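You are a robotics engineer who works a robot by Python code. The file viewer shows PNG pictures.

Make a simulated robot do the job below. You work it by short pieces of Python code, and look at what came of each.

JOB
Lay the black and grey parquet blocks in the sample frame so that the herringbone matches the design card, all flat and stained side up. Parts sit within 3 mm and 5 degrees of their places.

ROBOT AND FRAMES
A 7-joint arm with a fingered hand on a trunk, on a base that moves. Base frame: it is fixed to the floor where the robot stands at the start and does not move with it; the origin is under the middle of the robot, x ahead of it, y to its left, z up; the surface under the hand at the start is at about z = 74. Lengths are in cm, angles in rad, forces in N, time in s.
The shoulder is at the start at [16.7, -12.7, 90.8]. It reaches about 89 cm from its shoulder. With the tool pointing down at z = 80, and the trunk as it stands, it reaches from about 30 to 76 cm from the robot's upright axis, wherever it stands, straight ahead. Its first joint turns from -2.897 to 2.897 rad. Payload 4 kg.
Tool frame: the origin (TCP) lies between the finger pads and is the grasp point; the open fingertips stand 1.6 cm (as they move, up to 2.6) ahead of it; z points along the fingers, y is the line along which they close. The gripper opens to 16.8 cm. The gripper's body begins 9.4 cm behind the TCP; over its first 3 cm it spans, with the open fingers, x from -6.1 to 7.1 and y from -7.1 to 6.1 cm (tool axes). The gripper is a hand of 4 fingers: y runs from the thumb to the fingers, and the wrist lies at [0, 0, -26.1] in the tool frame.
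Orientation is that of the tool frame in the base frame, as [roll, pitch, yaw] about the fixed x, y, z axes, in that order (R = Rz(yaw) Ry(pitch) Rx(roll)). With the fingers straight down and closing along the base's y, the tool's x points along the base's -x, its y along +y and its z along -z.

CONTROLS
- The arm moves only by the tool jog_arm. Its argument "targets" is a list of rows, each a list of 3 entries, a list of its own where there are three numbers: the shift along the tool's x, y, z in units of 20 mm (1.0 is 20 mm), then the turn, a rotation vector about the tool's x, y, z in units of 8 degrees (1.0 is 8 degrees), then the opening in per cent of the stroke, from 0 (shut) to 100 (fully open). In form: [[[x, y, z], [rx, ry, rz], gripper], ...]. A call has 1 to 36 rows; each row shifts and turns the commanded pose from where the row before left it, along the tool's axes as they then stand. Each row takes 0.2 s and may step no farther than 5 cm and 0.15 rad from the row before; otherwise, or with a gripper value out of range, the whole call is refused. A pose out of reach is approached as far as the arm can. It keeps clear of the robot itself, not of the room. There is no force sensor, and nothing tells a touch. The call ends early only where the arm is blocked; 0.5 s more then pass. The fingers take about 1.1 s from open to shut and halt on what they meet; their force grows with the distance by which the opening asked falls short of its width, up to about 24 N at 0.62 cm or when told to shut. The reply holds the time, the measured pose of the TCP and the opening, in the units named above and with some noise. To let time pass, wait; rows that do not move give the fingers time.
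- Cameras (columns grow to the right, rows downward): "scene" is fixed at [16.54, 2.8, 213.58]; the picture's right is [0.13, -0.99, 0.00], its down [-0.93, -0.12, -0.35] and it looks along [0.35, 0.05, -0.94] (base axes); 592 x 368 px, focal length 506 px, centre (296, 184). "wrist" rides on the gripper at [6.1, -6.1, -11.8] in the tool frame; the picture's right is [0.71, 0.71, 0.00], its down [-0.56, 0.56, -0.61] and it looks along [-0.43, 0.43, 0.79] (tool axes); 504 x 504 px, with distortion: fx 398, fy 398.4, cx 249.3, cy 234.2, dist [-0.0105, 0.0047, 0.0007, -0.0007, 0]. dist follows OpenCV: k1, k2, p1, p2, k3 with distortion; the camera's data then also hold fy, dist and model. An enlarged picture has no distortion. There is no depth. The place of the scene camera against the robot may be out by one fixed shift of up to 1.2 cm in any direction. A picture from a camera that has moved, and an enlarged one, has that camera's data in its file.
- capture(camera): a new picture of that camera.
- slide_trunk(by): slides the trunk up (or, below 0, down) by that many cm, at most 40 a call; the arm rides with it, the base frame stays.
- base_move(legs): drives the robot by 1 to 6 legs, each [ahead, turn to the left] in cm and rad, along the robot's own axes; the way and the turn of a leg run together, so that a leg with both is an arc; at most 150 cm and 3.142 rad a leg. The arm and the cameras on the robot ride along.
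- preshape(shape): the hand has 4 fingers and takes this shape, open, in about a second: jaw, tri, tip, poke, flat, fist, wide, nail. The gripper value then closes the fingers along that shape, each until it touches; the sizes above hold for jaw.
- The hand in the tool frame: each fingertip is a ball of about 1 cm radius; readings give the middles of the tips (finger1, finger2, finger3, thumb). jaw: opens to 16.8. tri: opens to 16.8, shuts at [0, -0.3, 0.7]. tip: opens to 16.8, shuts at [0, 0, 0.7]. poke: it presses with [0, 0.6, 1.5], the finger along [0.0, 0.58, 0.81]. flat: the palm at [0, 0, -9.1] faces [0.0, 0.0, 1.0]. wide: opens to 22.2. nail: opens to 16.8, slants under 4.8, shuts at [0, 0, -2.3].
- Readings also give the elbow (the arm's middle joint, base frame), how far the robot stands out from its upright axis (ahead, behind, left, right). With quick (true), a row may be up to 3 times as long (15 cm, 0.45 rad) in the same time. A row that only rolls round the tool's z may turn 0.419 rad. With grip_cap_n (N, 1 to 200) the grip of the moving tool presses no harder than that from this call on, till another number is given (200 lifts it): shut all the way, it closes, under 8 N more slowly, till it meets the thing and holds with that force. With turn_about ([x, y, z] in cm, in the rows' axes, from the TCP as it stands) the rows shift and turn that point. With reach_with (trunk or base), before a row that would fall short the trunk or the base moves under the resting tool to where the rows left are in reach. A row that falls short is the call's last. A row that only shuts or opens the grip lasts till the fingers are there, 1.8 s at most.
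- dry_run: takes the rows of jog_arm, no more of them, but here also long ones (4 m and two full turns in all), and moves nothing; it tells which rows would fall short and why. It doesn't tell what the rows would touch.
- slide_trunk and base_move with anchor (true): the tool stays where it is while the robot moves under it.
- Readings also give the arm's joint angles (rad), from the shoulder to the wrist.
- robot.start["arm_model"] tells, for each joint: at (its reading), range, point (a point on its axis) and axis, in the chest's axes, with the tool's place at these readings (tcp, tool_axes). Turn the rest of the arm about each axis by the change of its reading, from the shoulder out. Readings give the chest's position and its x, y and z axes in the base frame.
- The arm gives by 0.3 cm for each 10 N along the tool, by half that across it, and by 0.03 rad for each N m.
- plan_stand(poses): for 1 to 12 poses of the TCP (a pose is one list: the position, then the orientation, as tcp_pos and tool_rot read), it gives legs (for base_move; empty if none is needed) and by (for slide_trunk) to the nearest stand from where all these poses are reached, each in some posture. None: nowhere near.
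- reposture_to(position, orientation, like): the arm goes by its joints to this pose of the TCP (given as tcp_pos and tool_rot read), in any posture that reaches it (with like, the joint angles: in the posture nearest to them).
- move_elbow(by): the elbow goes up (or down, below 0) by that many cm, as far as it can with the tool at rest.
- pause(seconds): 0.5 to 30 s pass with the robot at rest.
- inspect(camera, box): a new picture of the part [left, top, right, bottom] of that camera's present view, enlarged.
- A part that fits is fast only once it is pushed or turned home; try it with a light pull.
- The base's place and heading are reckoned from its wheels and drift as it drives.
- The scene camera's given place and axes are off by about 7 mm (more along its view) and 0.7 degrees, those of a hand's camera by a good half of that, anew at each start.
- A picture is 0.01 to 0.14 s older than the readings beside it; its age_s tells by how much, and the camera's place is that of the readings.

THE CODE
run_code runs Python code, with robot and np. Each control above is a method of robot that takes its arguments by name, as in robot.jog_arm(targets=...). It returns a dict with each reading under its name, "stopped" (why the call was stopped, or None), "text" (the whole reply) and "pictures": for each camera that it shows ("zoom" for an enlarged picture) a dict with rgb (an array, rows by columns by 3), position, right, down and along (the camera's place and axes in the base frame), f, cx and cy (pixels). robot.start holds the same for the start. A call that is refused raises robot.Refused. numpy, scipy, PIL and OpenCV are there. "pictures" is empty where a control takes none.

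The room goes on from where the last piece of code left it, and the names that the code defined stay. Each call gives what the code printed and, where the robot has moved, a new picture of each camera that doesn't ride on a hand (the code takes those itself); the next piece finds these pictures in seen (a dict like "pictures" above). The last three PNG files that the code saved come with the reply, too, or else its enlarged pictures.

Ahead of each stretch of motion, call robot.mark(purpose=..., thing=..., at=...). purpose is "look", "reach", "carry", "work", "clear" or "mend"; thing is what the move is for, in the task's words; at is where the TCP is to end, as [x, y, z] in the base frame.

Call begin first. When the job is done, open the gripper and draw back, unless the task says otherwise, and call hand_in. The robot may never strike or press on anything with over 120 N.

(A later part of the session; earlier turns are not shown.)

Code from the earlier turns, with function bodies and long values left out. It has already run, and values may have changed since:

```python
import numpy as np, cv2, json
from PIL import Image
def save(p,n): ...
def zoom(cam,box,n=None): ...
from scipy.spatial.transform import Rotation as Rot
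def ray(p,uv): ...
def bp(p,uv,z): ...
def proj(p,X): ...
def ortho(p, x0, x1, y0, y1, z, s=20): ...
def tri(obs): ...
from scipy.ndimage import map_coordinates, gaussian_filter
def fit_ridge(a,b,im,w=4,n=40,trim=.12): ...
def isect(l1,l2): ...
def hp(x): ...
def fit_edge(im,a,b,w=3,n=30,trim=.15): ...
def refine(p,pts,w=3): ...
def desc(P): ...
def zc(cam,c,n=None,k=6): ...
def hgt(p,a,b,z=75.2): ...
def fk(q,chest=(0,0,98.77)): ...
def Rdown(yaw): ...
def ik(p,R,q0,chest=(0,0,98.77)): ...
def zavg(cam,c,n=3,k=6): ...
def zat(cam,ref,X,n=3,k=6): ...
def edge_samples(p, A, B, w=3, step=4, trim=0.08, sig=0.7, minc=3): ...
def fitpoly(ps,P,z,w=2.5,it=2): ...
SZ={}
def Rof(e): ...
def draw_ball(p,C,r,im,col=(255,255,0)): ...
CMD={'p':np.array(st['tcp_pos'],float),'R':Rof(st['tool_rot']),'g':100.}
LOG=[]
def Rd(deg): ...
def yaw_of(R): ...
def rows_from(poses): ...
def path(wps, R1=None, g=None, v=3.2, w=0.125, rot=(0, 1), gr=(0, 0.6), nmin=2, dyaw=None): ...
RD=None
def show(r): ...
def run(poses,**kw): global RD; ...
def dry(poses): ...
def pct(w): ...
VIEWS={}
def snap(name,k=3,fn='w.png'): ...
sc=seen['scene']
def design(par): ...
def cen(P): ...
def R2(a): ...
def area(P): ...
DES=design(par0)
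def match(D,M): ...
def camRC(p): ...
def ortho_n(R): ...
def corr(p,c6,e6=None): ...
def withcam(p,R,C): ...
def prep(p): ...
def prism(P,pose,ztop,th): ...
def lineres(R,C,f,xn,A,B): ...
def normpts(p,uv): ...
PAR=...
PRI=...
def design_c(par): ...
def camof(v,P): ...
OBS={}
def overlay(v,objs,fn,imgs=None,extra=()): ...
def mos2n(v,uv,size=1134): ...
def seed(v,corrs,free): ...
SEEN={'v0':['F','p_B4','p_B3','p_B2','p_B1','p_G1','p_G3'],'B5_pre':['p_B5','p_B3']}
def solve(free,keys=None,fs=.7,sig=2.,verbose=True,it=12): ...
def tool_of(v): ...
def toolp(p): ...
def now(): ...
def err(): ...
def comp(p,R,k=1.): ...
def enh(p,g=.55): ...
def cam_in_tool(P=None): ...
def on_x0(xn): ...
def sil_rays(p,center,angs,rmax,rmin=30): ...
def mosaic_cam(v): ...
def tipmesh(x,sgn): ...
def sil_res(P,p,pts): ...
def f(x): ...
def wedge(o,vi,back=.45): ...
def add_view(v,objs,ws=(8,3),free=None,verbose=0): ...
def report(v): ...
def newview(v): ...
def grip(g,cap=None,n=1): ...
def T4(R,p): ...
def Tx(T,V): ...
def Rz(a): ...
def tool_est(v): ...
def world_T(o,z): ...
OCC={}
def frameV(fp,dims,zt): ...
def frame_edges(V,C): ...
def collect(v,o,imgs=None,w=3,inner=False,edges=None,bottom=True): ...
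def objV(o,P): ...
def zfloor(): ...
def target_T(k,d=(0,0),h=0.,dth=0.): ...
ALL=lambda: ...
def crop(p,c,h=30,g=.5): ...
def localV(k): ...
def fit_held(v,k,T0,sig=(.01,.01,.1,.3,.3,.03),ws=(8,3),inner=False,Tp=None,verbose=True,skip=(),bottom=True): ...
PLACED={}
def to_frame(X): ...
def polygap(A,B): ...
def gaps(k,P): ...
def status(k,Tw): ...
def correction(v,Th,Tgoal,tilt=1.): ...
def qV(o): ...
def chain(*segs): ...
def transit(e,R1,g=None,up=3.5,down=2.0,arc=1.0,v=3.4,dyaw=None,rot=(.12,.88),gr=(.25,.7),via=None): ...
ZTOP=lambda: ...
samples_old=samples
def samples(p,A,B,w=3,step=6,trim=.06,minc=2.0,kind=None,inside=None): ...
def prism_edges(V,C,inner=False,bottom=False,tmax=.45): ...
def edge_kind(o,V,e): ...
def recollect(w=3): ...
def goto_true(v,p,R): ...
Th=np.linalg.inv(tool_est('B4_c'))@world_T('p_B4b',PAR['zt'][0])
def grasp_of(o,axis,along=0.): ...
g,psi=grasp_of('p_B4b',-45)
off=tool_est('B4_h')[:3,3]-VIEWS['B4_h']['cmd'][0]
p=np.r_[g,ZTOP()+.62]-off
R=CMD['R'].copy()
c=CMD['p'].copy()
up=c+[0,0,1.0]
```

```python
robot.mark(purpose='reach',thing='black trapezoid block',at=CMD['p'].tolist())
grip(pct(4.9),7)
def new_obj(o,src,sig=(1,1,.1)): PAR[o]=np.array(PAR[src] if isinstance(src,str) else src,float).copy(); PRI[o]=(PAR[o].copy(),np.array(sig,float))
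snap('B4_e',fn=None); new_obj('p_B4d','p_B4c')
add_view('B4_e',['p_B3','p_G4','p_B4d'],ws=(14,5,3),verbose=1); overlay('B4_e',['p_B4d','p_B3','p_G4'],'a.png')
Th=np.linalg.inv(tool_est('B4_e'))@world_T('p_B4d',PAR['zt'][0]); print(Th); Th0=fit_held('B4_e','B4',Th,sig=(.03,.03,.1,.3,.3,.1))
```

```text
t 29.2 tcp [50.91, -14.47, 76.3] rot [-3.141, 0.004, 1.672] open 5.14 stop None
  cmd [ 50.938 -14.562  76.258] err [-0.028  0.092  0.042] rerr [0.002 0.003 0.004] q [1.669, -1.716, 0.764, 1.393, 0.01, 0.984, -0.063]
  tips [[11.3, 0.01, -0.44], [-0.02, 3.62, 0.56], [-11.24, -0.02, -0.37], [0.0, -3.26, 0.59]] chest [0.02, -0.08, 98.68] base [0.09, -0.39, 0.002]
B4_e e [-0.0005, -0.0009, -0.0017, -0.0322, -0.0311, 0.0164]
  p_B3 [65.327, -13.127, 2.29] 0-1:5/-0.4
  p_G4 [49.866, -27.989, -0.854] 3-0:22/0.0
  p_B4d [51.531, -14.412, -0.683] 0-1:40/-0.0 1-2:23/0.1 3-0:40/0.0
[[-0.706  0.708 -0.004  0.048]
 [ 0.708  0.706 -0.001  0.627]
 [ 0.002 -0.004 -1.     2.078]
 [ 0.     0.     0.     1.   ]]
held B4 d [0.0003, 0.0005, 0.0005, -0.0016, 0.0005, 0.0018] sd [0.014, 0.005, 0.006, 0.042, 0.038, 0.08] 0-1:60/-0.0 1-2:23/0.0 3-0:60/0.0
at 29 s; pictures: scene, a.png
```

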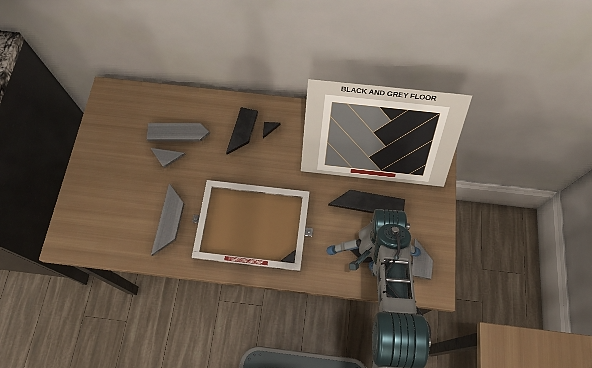

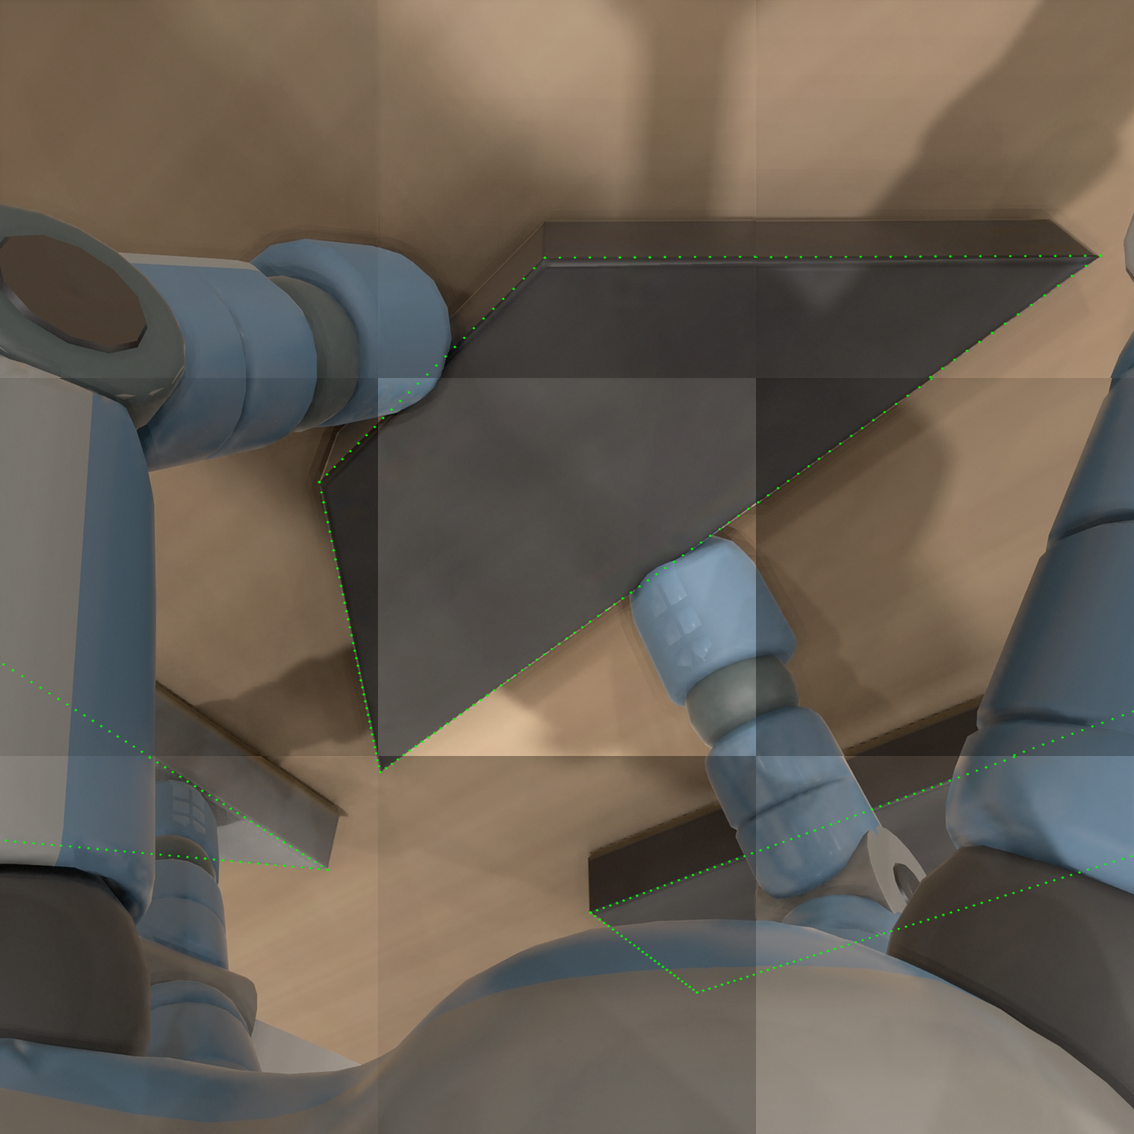

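```python
def held_from(v,o): return np.linalg.inv(tool_est(v))@world_T(o,PAR['zt'][0])
def carry_plan(k,Th,d,h=2.1,dyaw=None,up=3.5,arc=.7,via=None,v=3.2):
    Tt=target_T(k,d,h)@np.linalg.inv(Th); R1=Rd(yaw_of(Tt[:3,:3])); e=Tt[:3,3]-np.array([.03,.07,0])
    c=CMD['p'].copy(); R=CMD['R'].copy(); g=CMD['g']
    pl=chain(lambda:[(c+[0,0,.3],R,g),(c+[0,0,1.0],R,g)],lambda:transit(e,R1,up=up-1,down=1.6,arc=arc,dyaw=dyaw,via=via,v=v))
    return pl,Tt
Th=held_from('B4_e','p_B4d'); pl,Tt=carry_plan('B4',Th,(.25,.15)); dry(pl)
robot.mark(purpose='carry',thing='black trapezoid block',at=(Tt[:3,3]-[0,0,.9]).tolist())
run([(CMD['p'].copy(),CMD['R'].copy(),CMD['g'])]+pl,grip_cap_n=11)
def look_place(v,k,Th,Tp=None,objs=(),ws=(14,5,3),sig=(.02,.02,.05,.3,.3,.05),inner=False,take=True):
    if take: snap(v,fn=None)
    newview(v); Th1=fit_held(v,k,Th,Tp=Tp,sig=sig,ws=(14,5,3),inner=inner,bottom=False)
    OCC[v]={'held':lambda:Tx(tool_est(v)@Th1,localV(k))}; OCC[v].update({o:qV(o) for o in PLACED.values()})
    add_view(v,['F']+list(objs),ws=ws,verbose=1); Th1=fit_held(v,k,Th1,Tp=Tp if Tp is not None else Th,sig=sig,ws=(3,),inner=inner,bottom=False,verbose=False)
    status(k,tool_est(v)@Th1); overlay(v,['F']+list(PLACED.values()),'a.png',extra=[Tx(tool_est(v)@Th1,localV(k))]); return Th1
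Th1=look_place('B4_p','B4',Th)
```

```text
15 every row is in reach
fingertips at the last pose, as now bent (base frame): [[41.3, 18.4, 79.3], [51.9, 13.0, 78.3], [57.3, 2.5, 79.3], [47.0, 8.1, 78.3]]
t 32.9 tcp [49.18, 10.47, 78.87] rot [-3.136, -0.001, 2.359] open 5.14 stop None
  cmd [49.341 10.331 78.944] err [-0.161  0.139 -0.074] rerr [-0.003  0.005  0.003] q [1.349, -1.941, 0.775, 1.293, -0.002, 1.079, -0.194]
  tips [[9.73, -0.01, 0.45], [-0.02, 3.62, 0.56], [-9.74, -0.04, 0.49], [-0.06, -3.23, 0.56]] chest [-0.0, 0.04, 99.34] base [0.09, -0.39, 0.002]
held B4 d [0.0001, -0.0003, 0.0011, 0.0089, 0.0078, 0.0032] sd [0.009, 0.006, 0.005, 0.024, 0.022, 0.045] 0-1:41/-0.0 1-2:15/0.0 3-0:60/-0.0
B4_p e [-0.0004, -0.0023, 0.0013, -0.0486, 0.1003, 0.0274]
  F [55.056, 19.766, 0.001] 5-6:40/-0.0 9-10:40/0.0 2-3:40/-0.0 14-15:16/0.0 3-0:40/-0.2 15-12:40/0.0
B4 offset [0.059, 0.196, 2.049] rot [0.0028, 0.0071, 0.0029] underside [2.1, 2.08, 2.04, 1.98] gaps {'S': 0.137, 'E': 0.259, 'B5': 0.136}
at 33 s; pictures: scene, a.png
```

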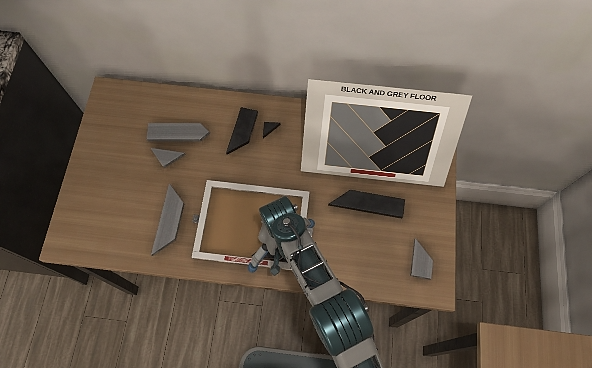

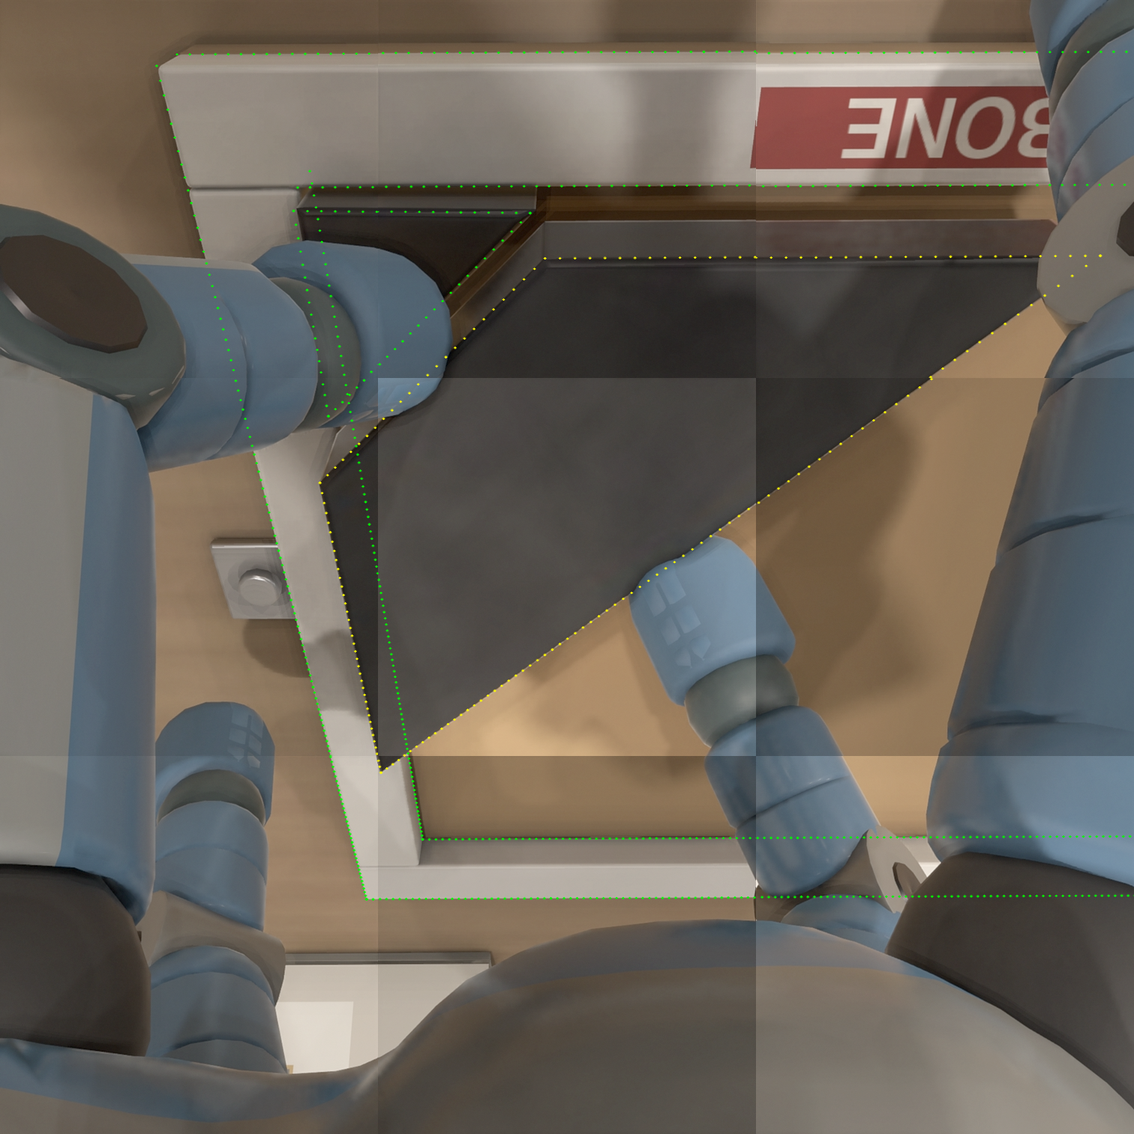

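```python
def scene_fit(o,name,ps,edges=None,w=3):
    R,C=camof('scene',PAR); collect('scene',o,ps,w,edges=edges or prism_edges(objV(o,PAR),C,tmax=.02))
scene_fit('q_B5','q1',SZ['q1']); collect('B4_p','q_B5',w=8); solve(ALL(),verbose=0); collect('B4_p','q_B5',w=4); solve(ALL(),verbose=0); report('B4_p'); print([(e,len(X)) for e,X,f in OBS[('scene','q_B5')]]); status('B5',world_T('q_B5',zfloor()))
Th1=fit_held('B4_p','B4',Th1,Tp=held_from('B4_e','p_B4d'),bottom=False); status('B4',tool_est('B4_p')@Th1)
p,R=correction('B4_p',Th1,target_T('B4',(.12,.14),1.2),tilt=.6); print(p-CMD['p'])
robot.mark(purpose='carry',thing='black trapezoid block',at=p.tolist())
run(path([p],R,v=.4,nmin=3)); Th2=look_place('B4_q','B4',Th1)
```

```text
B4_p e [-0.0004, -0.0023, 0.0013, -0.0483, 0.1001, 0.0276]
  F [55.055, 19.767, 0.001] 5-6:40/-0.0 9-10:40/0.0 2-3:40/-0.0 14-15:16/0.0 3-0:40/-0.1 15-12:40/0.0
  q_B5 [46.76, 7.783, -0.013] 
[((2, 0), 18)]
B5 offset [0.1, -0.037, 0.0] rot [0.0, 0.0, -0.0137] underside [0.0, 0.0, 0.0] gaps {'S': 0.181, 'E': -0.008}
held B4 d [0.0001, -0.0005, 0.0011, 0.0104, 0.0073, 0.0013] sd [0.006, 0.005, 0.004, 0.015, 0.014, 0.026] 0-1:41/-0.0 1-2:15/0.0 3-0:60/-0.0
B4 offset [0.06, 0.196, 2.049] rot [0.0023, 0.0073, 0.0027] underside [2.1, 2.08, 2.04, 1.99] gaps {'S': 0.138, 'E': 0.259, 'B5': 0.135}
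[ 0.05  -0.052 -0.85 ]
t 33.9 tcp [49.36, 10.42, 78.21] rot [3.141, 0.003, 2.357] open 5.18 stop None
  cmd [49.391 10.279 78.094] err [-0.031  0.141  0.116] rerr [-0.     0.002  0.003] q [1.349, -1.943, 0.785, 1.299, 0.007, 1.058, -0.199]
  tips [[9.73, -0.01, 0.45], [-0.02, 3.62, 0.56], [-9.74, -0.04, 0.49], [-0.06, -3.23, 0.56]] chest [-0.03, 0.03, 99.35] base [0.09, -0.39, 0.002]
held B4 d [-0.0032, 0.0046, 0.0009, 0.0123, 0.0105, 0.0038] sd [0.008, 0.005, 0.005, 0.024, 0.022, 0.045] 0-1:43/-0.0 1-2:25/-0.0 3-0:60/-0.0
B4_q e [0.0009, -0.0018, 0.0007, -0.0249, 0.0551, -0.0078]
  F [55.061, 19.77, 0.001] 5-6:40/-0.0 9-10:40/0.1 2-3:40/-0.0 14-15:19/0.1 3-0:40/-0.1 15-12:40/0.1
B4 offset [0.238, 0.157, 1.442] rot [-0.0008, 0.005, 0.0031] underside [1.46, 1.46, 1.45, 1.41] gaps {'S': 0.314, 'E': 0.219, 'B5': 0.234}
at 34 s; pictures: scene, a.png
```

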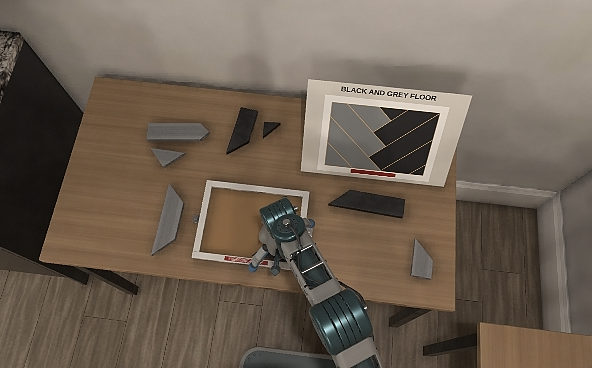

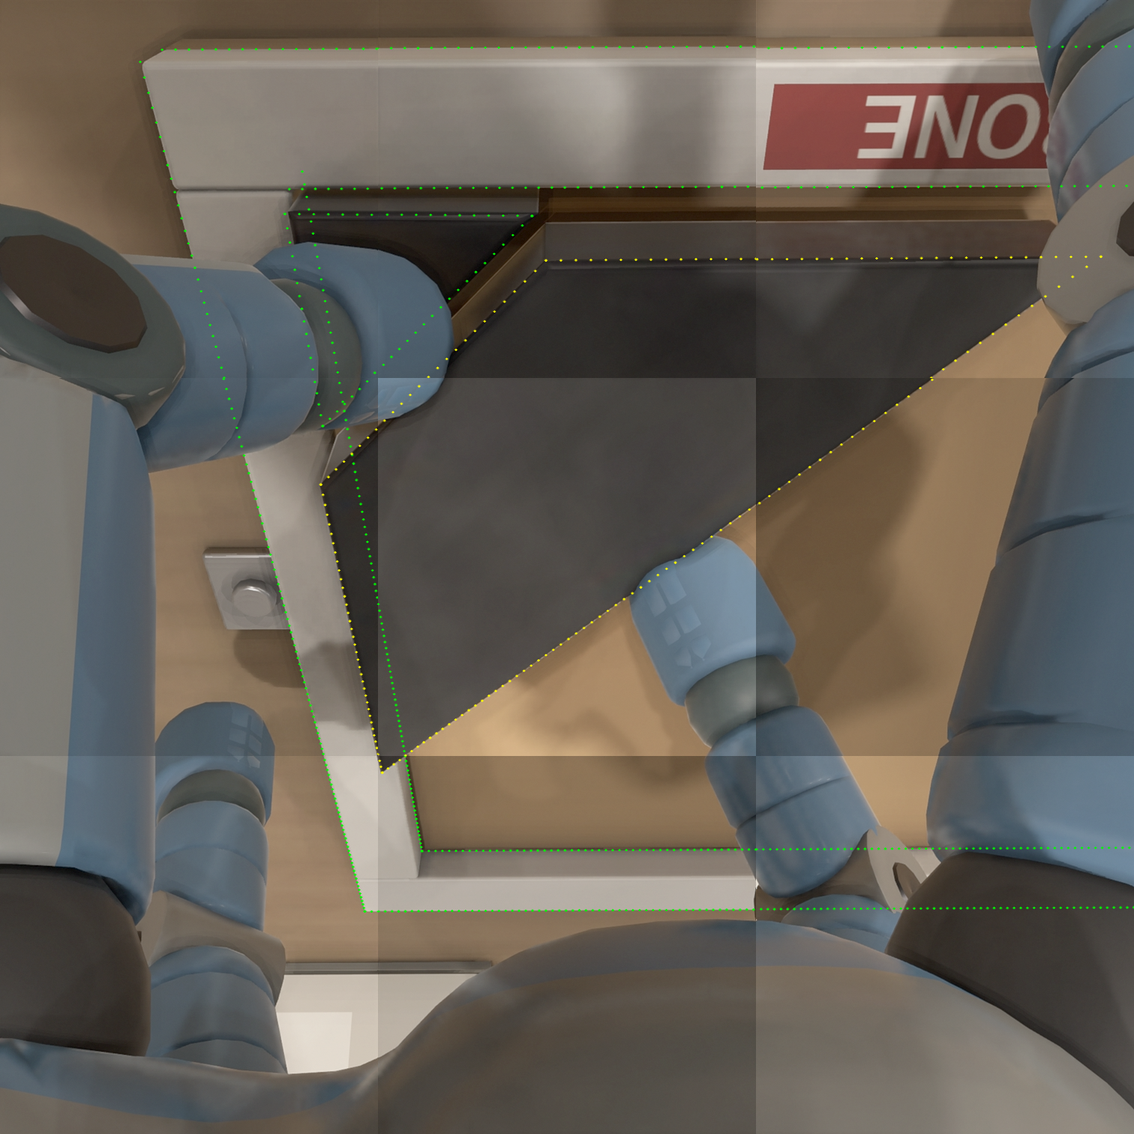

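```python
c=CMD['p'].copy(); R=Rot.from_rotvec([0,0,-.002]).as_matrix()@CMD['R']; g=CMD['g']
run([(c+[-.12,-.01,0],R,g),(c+[-.12,-.01,0],R,g),(c+[-.1,-.01,.17],R,g),(c+[-.04,-.01,.33],R,g)]); Th3=look_place('B4_r','B4',Th1)
z=zavg('wrist',(190,120),2,3); overlay('B4_r',['F','q_B5'],'b.png',imgs=[z])
```

```text
t 35.0 tcp [49.29, 10.5, 78.41] rot [3.142, 0.003, 2.358] open 5.18 stop None
  cmd [49.351 10.269 78.424] err [-0.061  0.231 -0.014] rerr [-0.001  0.003  0.006] q [1.351, -1.944, 0.782, 1.304, 0.007, 1.056, -0.197]
  tips [[9.73, -0.01, 0.45], [-0.02, 3.62, 0.56], [-9.74, -0.04, 0.49], [-0.06, -3.23, 0.56]] chest [-0.0, 0.04, 99.33] base [0.09, -0.39, 0.002]
held B4 d [0.0006, 0.0046, 0.0027, 0.0077, 0.0112, 0.0042] sd [0.009, 0.005, 0.005, 0.024, 0.022, 0.045] 0-1:40/-0.0 1-2:21/-0.0 3-0:60/0.0
B4_r e [0.0004, -0.0008, 0.0015, 0.0278, 0.0816, 0.0113]
  F [55.063, 19.764, 0.001] 5-6:40/0.1 9-10:40/-0.1 2-3:40/0.0 14-15:19/-0.0 3-0:40/-0.1 15-12:40/0.1
B4 offset [0.149, 0.235, 1.49] rot [0.0029, 0.0054, 0.0053] underside [1.53, 1.51, 1.48, 1.44] gaps {'S': 0.208, 'E': 0.296, 'B5': 0.222}
at 35 s; pictures: scene, a.png, b.png
```

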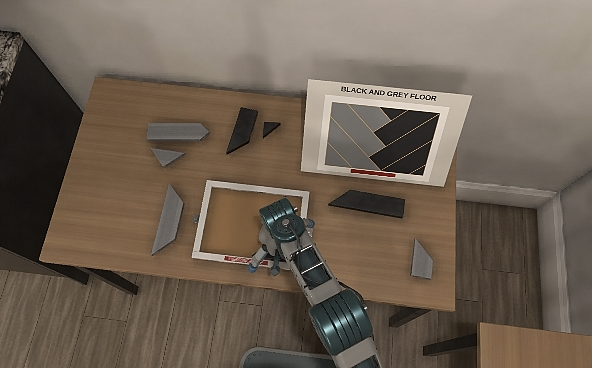

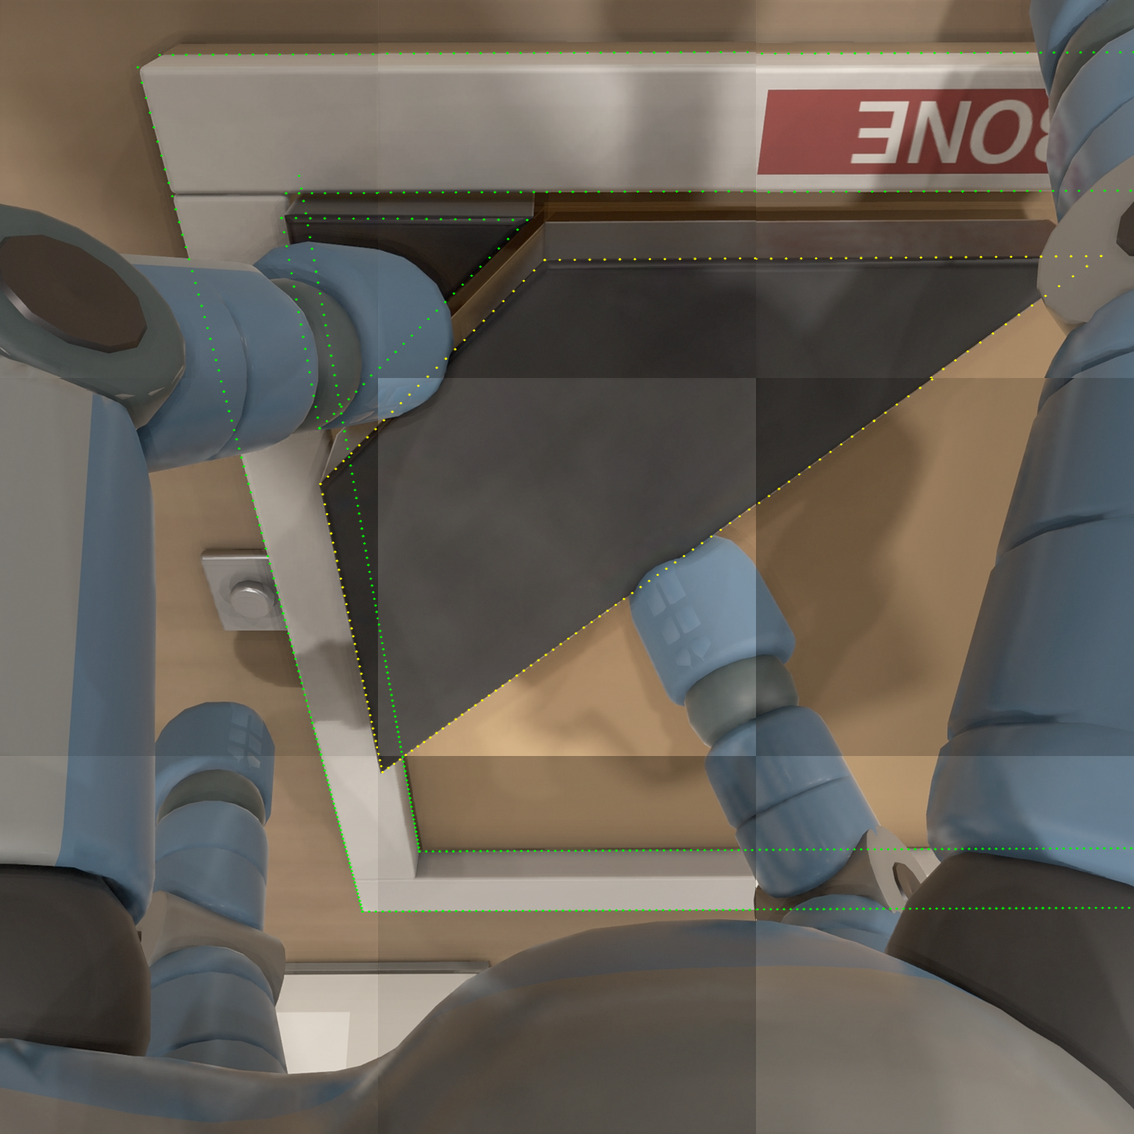

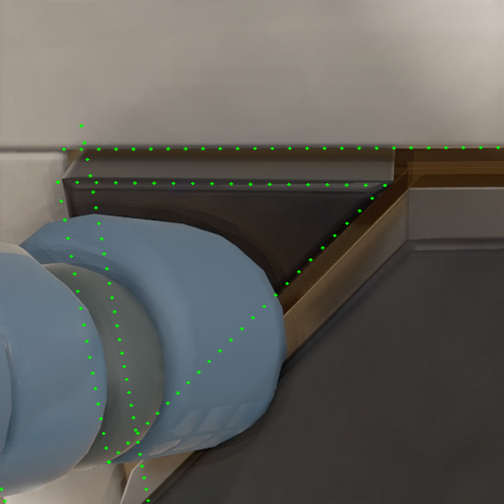

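```python
def release(k,Th,shift,w,v,cap=None):
    c=CMD['p']+np.array(shift); R=CMD['R'].copy(); g=CMD['g']
    robot.mark(purpose='clear',thing=NAME[k],at=c.tolist())
    pre=[(c,R,g)]*3 if np.abs(shift).max()>0 else []
    run(pre+[(c,R,pct(w))]); snap(v,fn=None); newview(v); after(k,Th,v)
def after(k,Th,v):
    o='q_'+k; Tg=target_T(k); new_obj(o,[Tg[0,3],Tg[1,3],PAR['F'][2]],(.5,.5,.03)); PLACED[k]=o
    OCC[v]={q:qV(q) for q in PLACED.values()}
    add_view(v,['F'],ws=(14,5,3)); Tw=tool_est(v)@Th; print('hand says',end=' '); status(k,Tw)
    new_obj(o,[Tw[0,3],Tw[1,3],np.arctan2(Tw[1,0],Tw[0,0])],(.3,.3,.02))
    occ=OCC[v]; OCC[v]={}
    for w in (16,6,3): collect(v,o,w=w); solve([o],keys=[(v,o)],fs=max(.7,w/4),verbose=0) if OBS[(v,o)] else None
    OCC[v]=occ; report(v); status(k,world_T(o,zfloor())); overlay(v,['F']+list(PLACED.values()),'a.png')
NAME={'B5':'small black triangle block','B4':'black trapezoid block','B3':'long black block','B2':'middle black block','B1':'black triangle block','G1':'grey triangle block','G2':'grey trapezoid block','G3':'pointed grey block','G4':'short grey block'}
release('B4',Th3,[0,-.08,.03],6.4,'B4_o')
```

```text
t 36.8 tcp [49.35, 10.28, 78.36] rot [3.138, 0.004, 2.359] open 6.5 stop None
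  cmd [49.351 10.189 78.454] err [-0.001  0.091 -0.094] rerr [ 0.001 -0.001  0.007] q [1.353, -1.946, 0.778, 1.306, 0.005, 1.054, -0.199]
  tips [[12.04, 0.05, -0.87], [0.05, 4.14, 0.69], [-12.15, -0.01, -1.05], [-0.02, -4.16, 0.63]] chest [-0.01, 0.03, 99.34] base [0.09, -0.39, 0.002]
hand says B4 offset [0.178, 0.128, 1.554] rot [0.0059, 0.0022, 0.0056] underside [1.61, 1.56, 1.53, 1.51] gaps {'S': 0.233, 'E': 0.187, 'B5': 0.164}
B4_o e [-0.0005, -0.0013, 0.0011, -0.0062, 0.045, 0.04]
  F [55.076, 19.758, 0.001] 5-6:40/-0.1 9-10:24/0.1 2-3:40/-0.0 14-15:25/0.1 3-0:40/-0.1 15-12:40/0.1
  q_B4 [49.829, 11.019, 0.012] 0-1:40/0.0 1-2:5/-2.2 3-0:40/-0.1
B4 offset [0.26, 0.309, 0.0] rot [0.0, 0.0, 0.0106] underside [0.0, 0.0, 0.0, 0.0] gaps {'S': 0.279, 'E': 0.367, 'B5': 0.338}
at 37 s; pictures: scene, a.png
```

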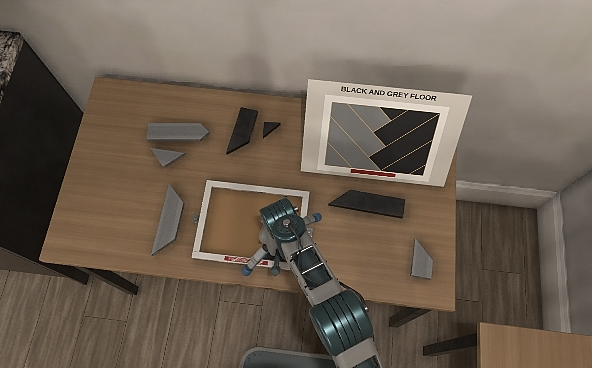

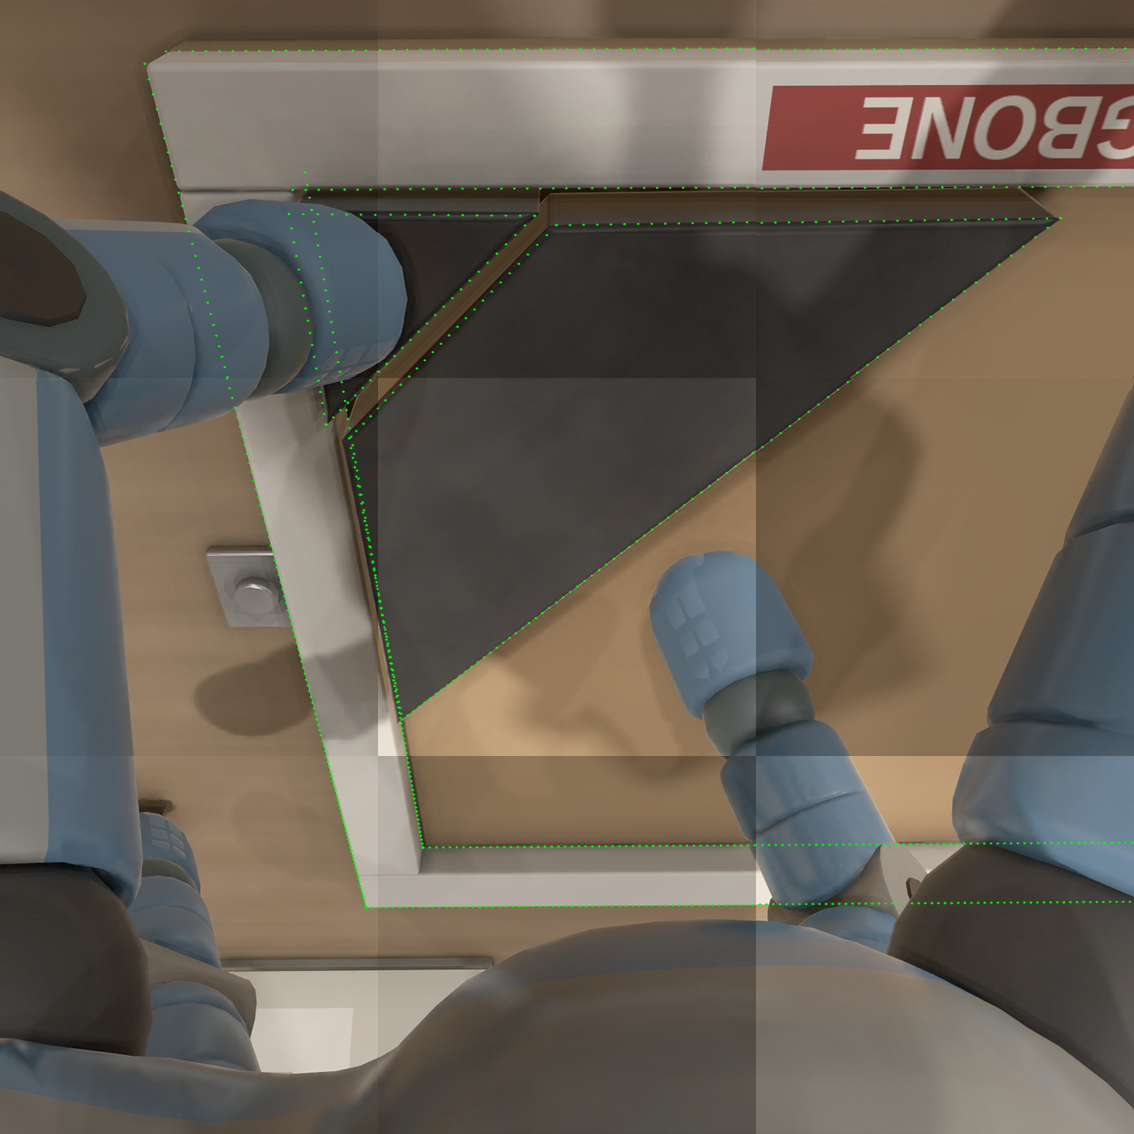

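```python
def tipgeo(w,sgn):
    r=w/2+.93; return np.array([0,sgn*(r+.3),.87]),np.array([0,sgn*(r+.65),2.06])
def tilt_pose(phi,w,sgn=1,lift=.15,p=None,R=None):
    # lowers the finger on the side sgn by turning about the other one's heel
    p=CMD['p'] if p is None else p; R=CMD['R'] if R is None else R
    _,heel=tipgeo(w,-sgn); Rn=R@Rot.from_rotvec([sgn*phi,0,0]).as_matrix()
    return p+R@heel-Rn@heel+[0,0,lift],Rn
def finger_gap(v,o,p,R,w,sgn,edge):
    Tt=tool_est(v); c0,R0_,_=VIEWS[v]['cmd']; Rt=Tt[:3,:3]@R0_.T@R; pt=Tt[:3,3]+p-c0
    c,heel=tipgeo(w,sgn); C=pt+Rt@c; V=objV(o,PAR); a,b=V[edge[0]],V[edge[1]]; n=np.cross(b-a,[0,0,1.]); n/=np.linalg.norm(n)
    h=max(C[2]-a[2],0); gap=(C-a)@n-np.sqrt(1.15**2-h*h)
    print('finger gap',round(gap,2),'centre over top',round(C[2]-a[2],2),'heel over floor',round((pt+Rt@heel)[2]-zfloor(),2),'other heel',round((pt+Rt@tipgeo(w,-sgn)[1])[2]-zfloor(),2)); return gap,n
p,R=tilt_pose(.145,6.5); gap,n=finger_gap('B4_o','q_B4',p,R,6.5,1,(3,0)); print(p-CMD['p'],n)
g=CMD['g']; p1=p-n*gap; p2=p1+[-.12,-.37,0]; p3=p2+[-.32,-.08,0]
robot.mark(purpose='work',thing=NAME['B4'],at=p3.tolist())
run(path([p+n*.05],R,v=.5,w=.06)+[(p1,R,g),((p1+p2)/2,R,g),(p2,R,g),((p2+p3)/2,R,g),(p3,R,g)])
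def check(v,ks,take=True,ws=(16,6,3)):
    if take: snap(v,fn=None); newview(v)
    OCC[v]={q:qV(q) for q in PLACED.values()}; add_view(v,['F'],ws=(14,5,3)); occ=OCC[v]; OCC[v]={}
    for k in ks:
        o='q_'+k
        for key in [key for key in OBS if key[1]==o]: OBS.pop(key)
        for vv in SEEN: SEEN[vv]=[x for x in SEEN[vv] if x!=o]
        Tg=target_T(k); new_obj(o,[Tg[0,3],Tg[1,3],PAR['F'][2]],(.3,.3,.02))
        for w in ws: collect(v,o,w=w); solve([o],keys=[(v,o)],fs=max(.7,w/4),verbose=0) if OBS[(v,o)] else None
    OCC[v]=occ; report(v)
    for k in ks: status(k,world_T('q_'+k,zfloor()))
    overlay(v,['F']+list(PLACED.values()),'a.png')
check('B4_n',['B4'])
```

```text
finger gap 0.29 centre over top 0.06 heel over floor 0.33 other heel 1.69
[ 0.179  0.173 -0.569] [ 0.699  0.715 -0.   ]
t 38.9 tcp [48.86, 9.91, 77.85] rot [-3.001, -0.001, 2.35] open 6.54 stop None
  cmd [48.887  9.705 77.885] err [-0.027  0.205 -0.035] rerr [ 0.005  0.002 -0.002] q [1.222, -1.843, 0.831, 1.241, 0.063, 1.208, -0.215]
  tips [[12.37, -0.05, -1.34], [0.05, 4.31, 0.72], [-12.42, -0.06, -1.2], [-0.02, -4.16, 0.63]] chest [-0.0, 0.04, 99.34] base [0.09, -0.39, 0.002]
B4_n e [-0.0009, -0.0001, 0.0006, 0.0619, -0.0123, -0.0596]
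  F [55.059, 19.753, 0.001] 5-6:40/-0.0 9-10:40/0.1 2-3:40/-0.0 14-15:30/-0.0 3-0:15/-0.2 15-12:30/0.2
  q_B4 [49.576, 10.727, 0.009] 0-1:6/-0.0 3-0:40/-0.1
B4 offset [0.023, 0.023, 0.0] rot [0.0, 0.0, 0.0083] underside [0.0, 0.0, 0.0, 0.0] gaps {'S': 0.059, 'E': 0.082, 'B5': -0.024}
at 39 s; pictures: scene, a.png
```

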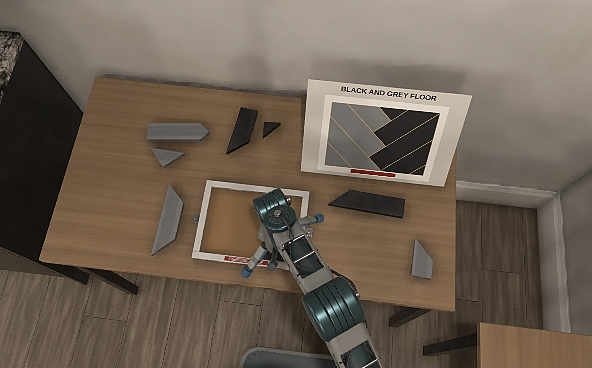

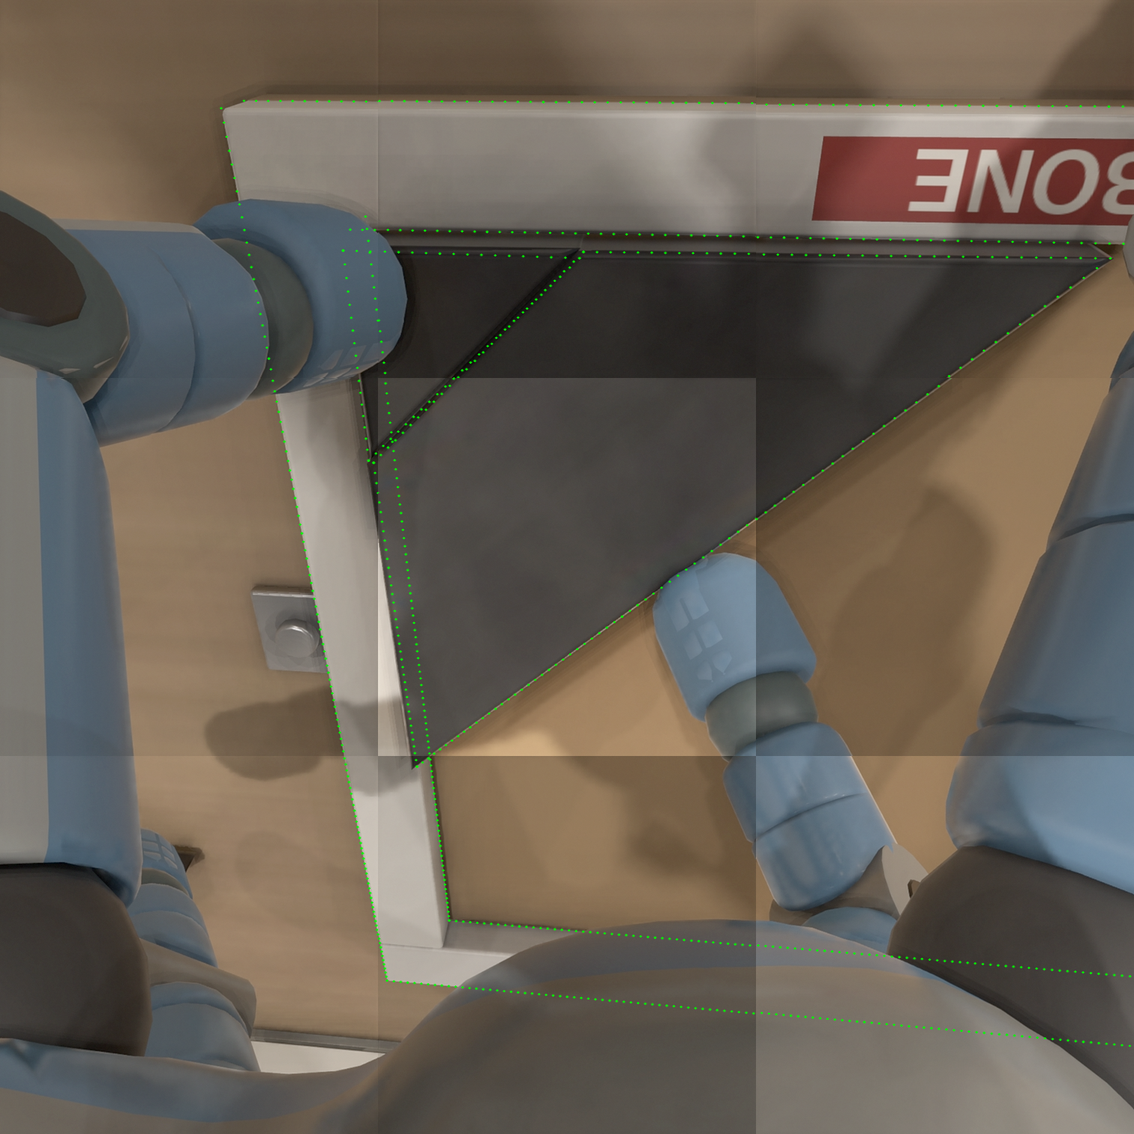

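```python
c=CMD['p'].copy(); R=CMD['R'].copy(); g=CMD['g']
robot.mark(purpose='work',thing=NAME['B4'],at=(c+[-.17,-.17,0]).tolist())
run([(c+[-.17,-.17,0],R,g),(c+[-.17,-.17,0],R,g)])
robot.mark(purpose='clear',thing=NAME['B4'],at=[50,14,86])
run(chain(lambda:[(c+[.15,.15,.05],R,g),(c+[.3,.3,.7],R,g)],lambda:path([c+[.5,1,4],[50,15,86]],Rd(-80),pct(6.5),rot=(.2,1))))
def scene_check(ks,name,w=(6,2.5)):
    F=PAR['F']; ps=[zat('scene',sc,np.r_[F[:2]+np.array(d),76]) for d in ((-5,-6),(5,-6),(-5,6),(5,6))]; SZ[name]=ps
    v='scene_'+name; SEENS[v]=ps; R,C=camof('scene',PAR)
    for k in ks:
        o='q_'+k
        for key in [key for key in OBS if key[1]==o]: OBS.pop(key)
        Tg=target_T(k); PRI[o]=(np.array([Tg[0,3],Tg[1,3],F[2]]),np.array([.15,.15,.02]))
        for ww in w:
            collect('scene',o,ps,ww,edges=prism_edges(objV(o,PAR),C,tmax=.02))
            if OBS[('scene',o)]: solve([o],keys=[('scene',o)],fs=max(.7,ww/4),verbose=0)
        print([(e,len(X)) for e,X,f in OBS[('scene',o)]],end=' '); status(k,world_T(o,zfloor()))
    return ps
SEENS={}
ps=scene_check(['B4'],'s1'); Image.fromarray(enh(ps[0],.7)).resize((1184,736),Image.BICUBIC).save('a.png')
def dry_seq(seq,base):
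    # seq: (name,x,y,z,yaw) in the floor frame; tested as if the base stood at base
    out=[]; keep=dict(CMD); y0=yaw_of(CMD['R'])
    for nm,x,y,z,ps_ in seq:
        q=R2(-base[2])@(np.array([x,y])-base[:2]); ya=ps_-np.degrees(base[2]); n=int(abs(ya-y0)//100)+1; p0_=out[-1][0] if out else CMD['p']
        for i in range(1,n+1): out.append((p0_+(np.r_[q,z]-p0_)*i/n,Rd(y0+(ya-y0)*i/n),CMD['g']))
        y0=ya
    try: print([s[0] for s in seq],len(out),robot.dry_run(targets=rows_from(out))['text'].split('fingertips')[0])
    except Exception as e: print(e)
th_=.9; c_=23; B=np.array([c_*np.cos(th_/2),c_*np.sin(th_/2),th_]); print(B)
dry_seq([('G1',72.7,48.3,77,-70),('G1t',47.8,30.6,78,-112),('G2',53.5,43.3,77,-1),('G2t',51.3,27.2,78,-135)],B)
dry_seq([('B3',65.3,-13,77,-94),('B3t',54.3,13.2,78,-225)],B)
dry_seq([('B3',65.3,-13,77,86),('B3t',54.3,13.2,78,-45)],B)
dry_seq([('B2',84.6,27,77,-187),('B2t',60,15,78,-45)],B)
dry_seq([('G4',49.9,-28,77,-4),('G4t',61.9,23,78,45),('G3',81,47,77,-83),('G3t',57.6,26,78,45)],B)
```

```text
t 39.6 tcp [48.75, 9.66, 77.83] rot [-3.001, 0.0, 2.35] open 6.65 stop None
  cmd [48.717  9.535 77.885] err [ 0.033  0.125 -0.055] rerr [ 0.004  0.001 -0.002] q [1.229, -1.848, 0.827, 1.248, 0.061, 1.203, -0.215]
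  tips [[12.37, -0.05, -1.34], [0.0, 4.34, 0.67], [-12.42, -0.06, -1.2], [-0.02, -4.16, 0.63]] chest [0.01, 0.04, 99.34] base [0.09, -0.39, 0.002]
t 42.1 tcp [49.92, 15.08, 85.98] rot [-3.137, -0.002, 1.748] open 6.57 stop None
  cmd [50. 15. 86.] err [-0.08  0.08 -0.02] rerr [0.001 0.005 0.003] q [1.178, -1.855, 0.714, 1.143, -0.012, 1.286, 0.511]
  tips [[12.37, -0.05, -1.34], [0.01, 4.21, 0.69], [-12.42, -0.06, -1.2], [0.11, -4.16, 0.64]] chest [-0.02, -0.01, 99.19] base [0.09, -0.39, 0.002]
[((3, 0), 9)] B4 offset [-0.02, -0.02, 0.0] rot [0.0, 0.0, 0.0029] underside [0.0, 0.0, 0.0, 0.0] gaps {'S': 0.056, 'E': 0.041, 'B5': -0.072}
[20.71  10.004  0.9  ]
['G1', 'G1t', 'G2', 'G2t'] 6 every row is in reach

['B3', 'B3t'] 3 every row is in reach

['B3', 'B3t'] 4 would fall short: row 1, 2, 3, 4 (row 1: the arm would meet the robot's body; short by 1.7 cm and 0.052 rad; another posture of the arm reaches the last pose; with reach_with the robot looks for a place from which the rows are in reach)

['B2', 'B2t'] 4 every row is in reach

['G4', 'G4t', 'G3', 'G3t'] 6 would fall short: row 1, 2 (row 1: the arm would meet the robot's body; short by 49.9 cm and 0.244 rad; another posture of the arm reaches the last pose; with reach_with the robot looks for a place from which the rows are in reach)
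at 42 s; pictures: scene, a.png
```

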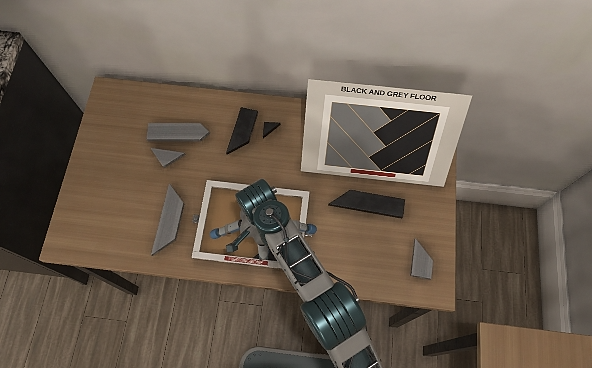

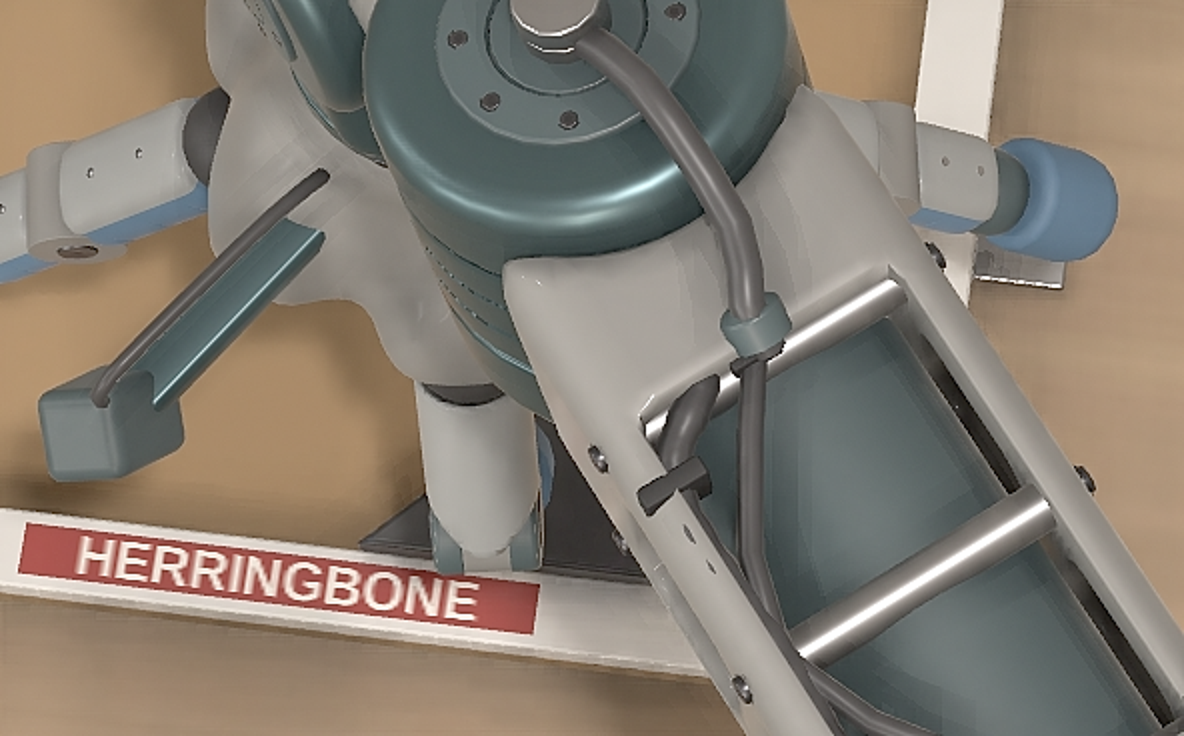

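```python
for th_,c_ in ((.6,21.5),(.7,22)):
    B=np.array([c_*np.cos(th_/2),c_*np.sin(th_/2),th_]); print('==',B)
    s0=R2(th_)@CMD['p'][:2]+B[:2]; print('hand after',s0)
    dry_seq([('G1',72.7,48.3,77,-70),('G1t',47.8,30.6,78,-112),('G2',53.5,43.3,77,-1),('G2t',51.3,27.2,78,-135),('v',62,10,82,-115),('B3',65.3,-13,77,-94),('B3t',54.3,13.2,78,-225)],B)
    dry_seq([('v',62,10,82,0),('B3',65.3,-13,77,86),('B3t',54.3,13.2,78,-45)],B)
    dry_seq([('B2',84.6,27,77,-187),('B2t',60,15,78,-45),('B1',85.8,19.2,77,-100),('B1t',63.5,18,78,30)],B)
    dry_seq([('v',63,18,82,10),('v',60,-10,82,0),('G4',49.9,-28,77,-4),('v',60,-5,82,20),('G4t',61.9,23,78,45),('G3',81,47,77,-83),('G3t',57.6,26,78,45)],B)
```

```text
== [20.54   6.354  0.6  ]
hand after [53.337 46.966]
['G1', 'G1t', 'G2', 'G2t', 'v', 'B3', 'B3t'] 10 every row is in reach

['v', 'B3', 'B3t'] 4 would fall short: row 2, 3 (row 2: joint 7 at its end (1 is at the shoulder); short by 2.6 cm and 0.157 rad; another posture of the arm reaches the last pose; with reach_with the robot looks for a place from which the rows are in reach)

['B2', 'B2t', 'B1', 'B1t'] 7 every row is in reach

['v', 'v', 'G4', 'v', 'G4t', 'G3', 'G3t'] 9 every row is in reach

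== [20.666  7.544  0.7  ]
hand after [49.245 51.227]
['G1', 'G1t', 'G2', 'G2t', 'v', 'B3', 'B3t'] 10 every row is in reach

['v', 'B3', 'B3t'] 4 would fall short: row 2, 3 (row 2: joint 7 at its end (1 is at the shoulder); short by 3.0 cm and 0.192 rad; another posture of the arm reaches the last pose; with reach_with the robot looks for a place from which the rows are in reach)

['B2', 'B2t', 'B1', 'B1t'] 7 every row is in reach

['v', 'v', 'G4', 'v', 'G4t', 'G3', 'G3t'] 9 every row is in reach
at 42 s; pictures: scene
```

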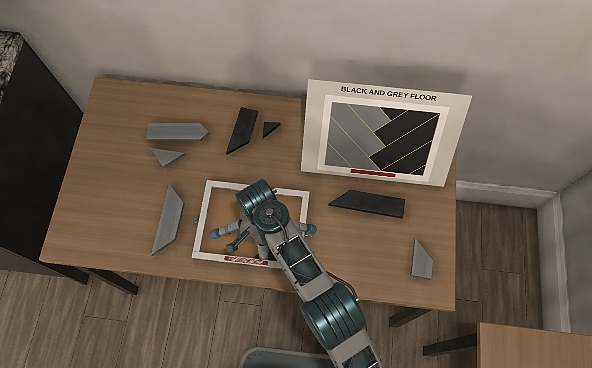

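```python
robot.mark(purpose='reach',thing=NAME['G1'],at=[53.3,47,86])
before=dict(RD); r=robot.base_move(legs=[[21.83,.6]]); print(r['text']); RD=r
Rt,pt=now(); print(pt,yaw_of(Rt))
CMD['p']=(np.array(r['tcp_pos'])+pt)/2; CMD['R']=Rd(yaw_of(Rt)); LOG.append((CMD['p'].copy(),CMD['R'].copy(),CMD['g'],{k:v for k,v in r.items() if k!='pictures'}))
snap('S2',fn=None); newview('S2'); overlay('S2',['F','p_G1','p_G2','p_G3','p_B2'],'a.png')
```

```text
time: 44.3
tcp_pos: [52.23, 47.46, 85.95]
tool_rot: [-3.139, -0.003, 2.364]
opening: 6.57
shape: tip
fingertips: [[12.37, -0.05, -1.34], [0.01, 4.21, 0.69], [-12.42, -0.06, -1.2], [0.11, -4.16, 0.64]]
joint angles: [1.178, -1.855, 0.712, 1.145, -0.014, 1.286, 0.511]
elbow: [44.72, 19.85, 116.87]
trunk travel left (down, up): [-47.6, 11.4]
robot x, y, heading: [20.07, 6.25, 0.617]
stands out: [58.5, 25.9, 28.8, 26.7]
chest position: [20.19, 6.27, 99.12]
chest axes: [[0.8169, 0.5768, -0.0002], [-0.5768, 0.8169, -0.0002], [0.0001, 0.0003, 1.0]]
[52.311 47.288 86.065] -44.45689189608034
at 44 s; pictures: scene, a.png
```

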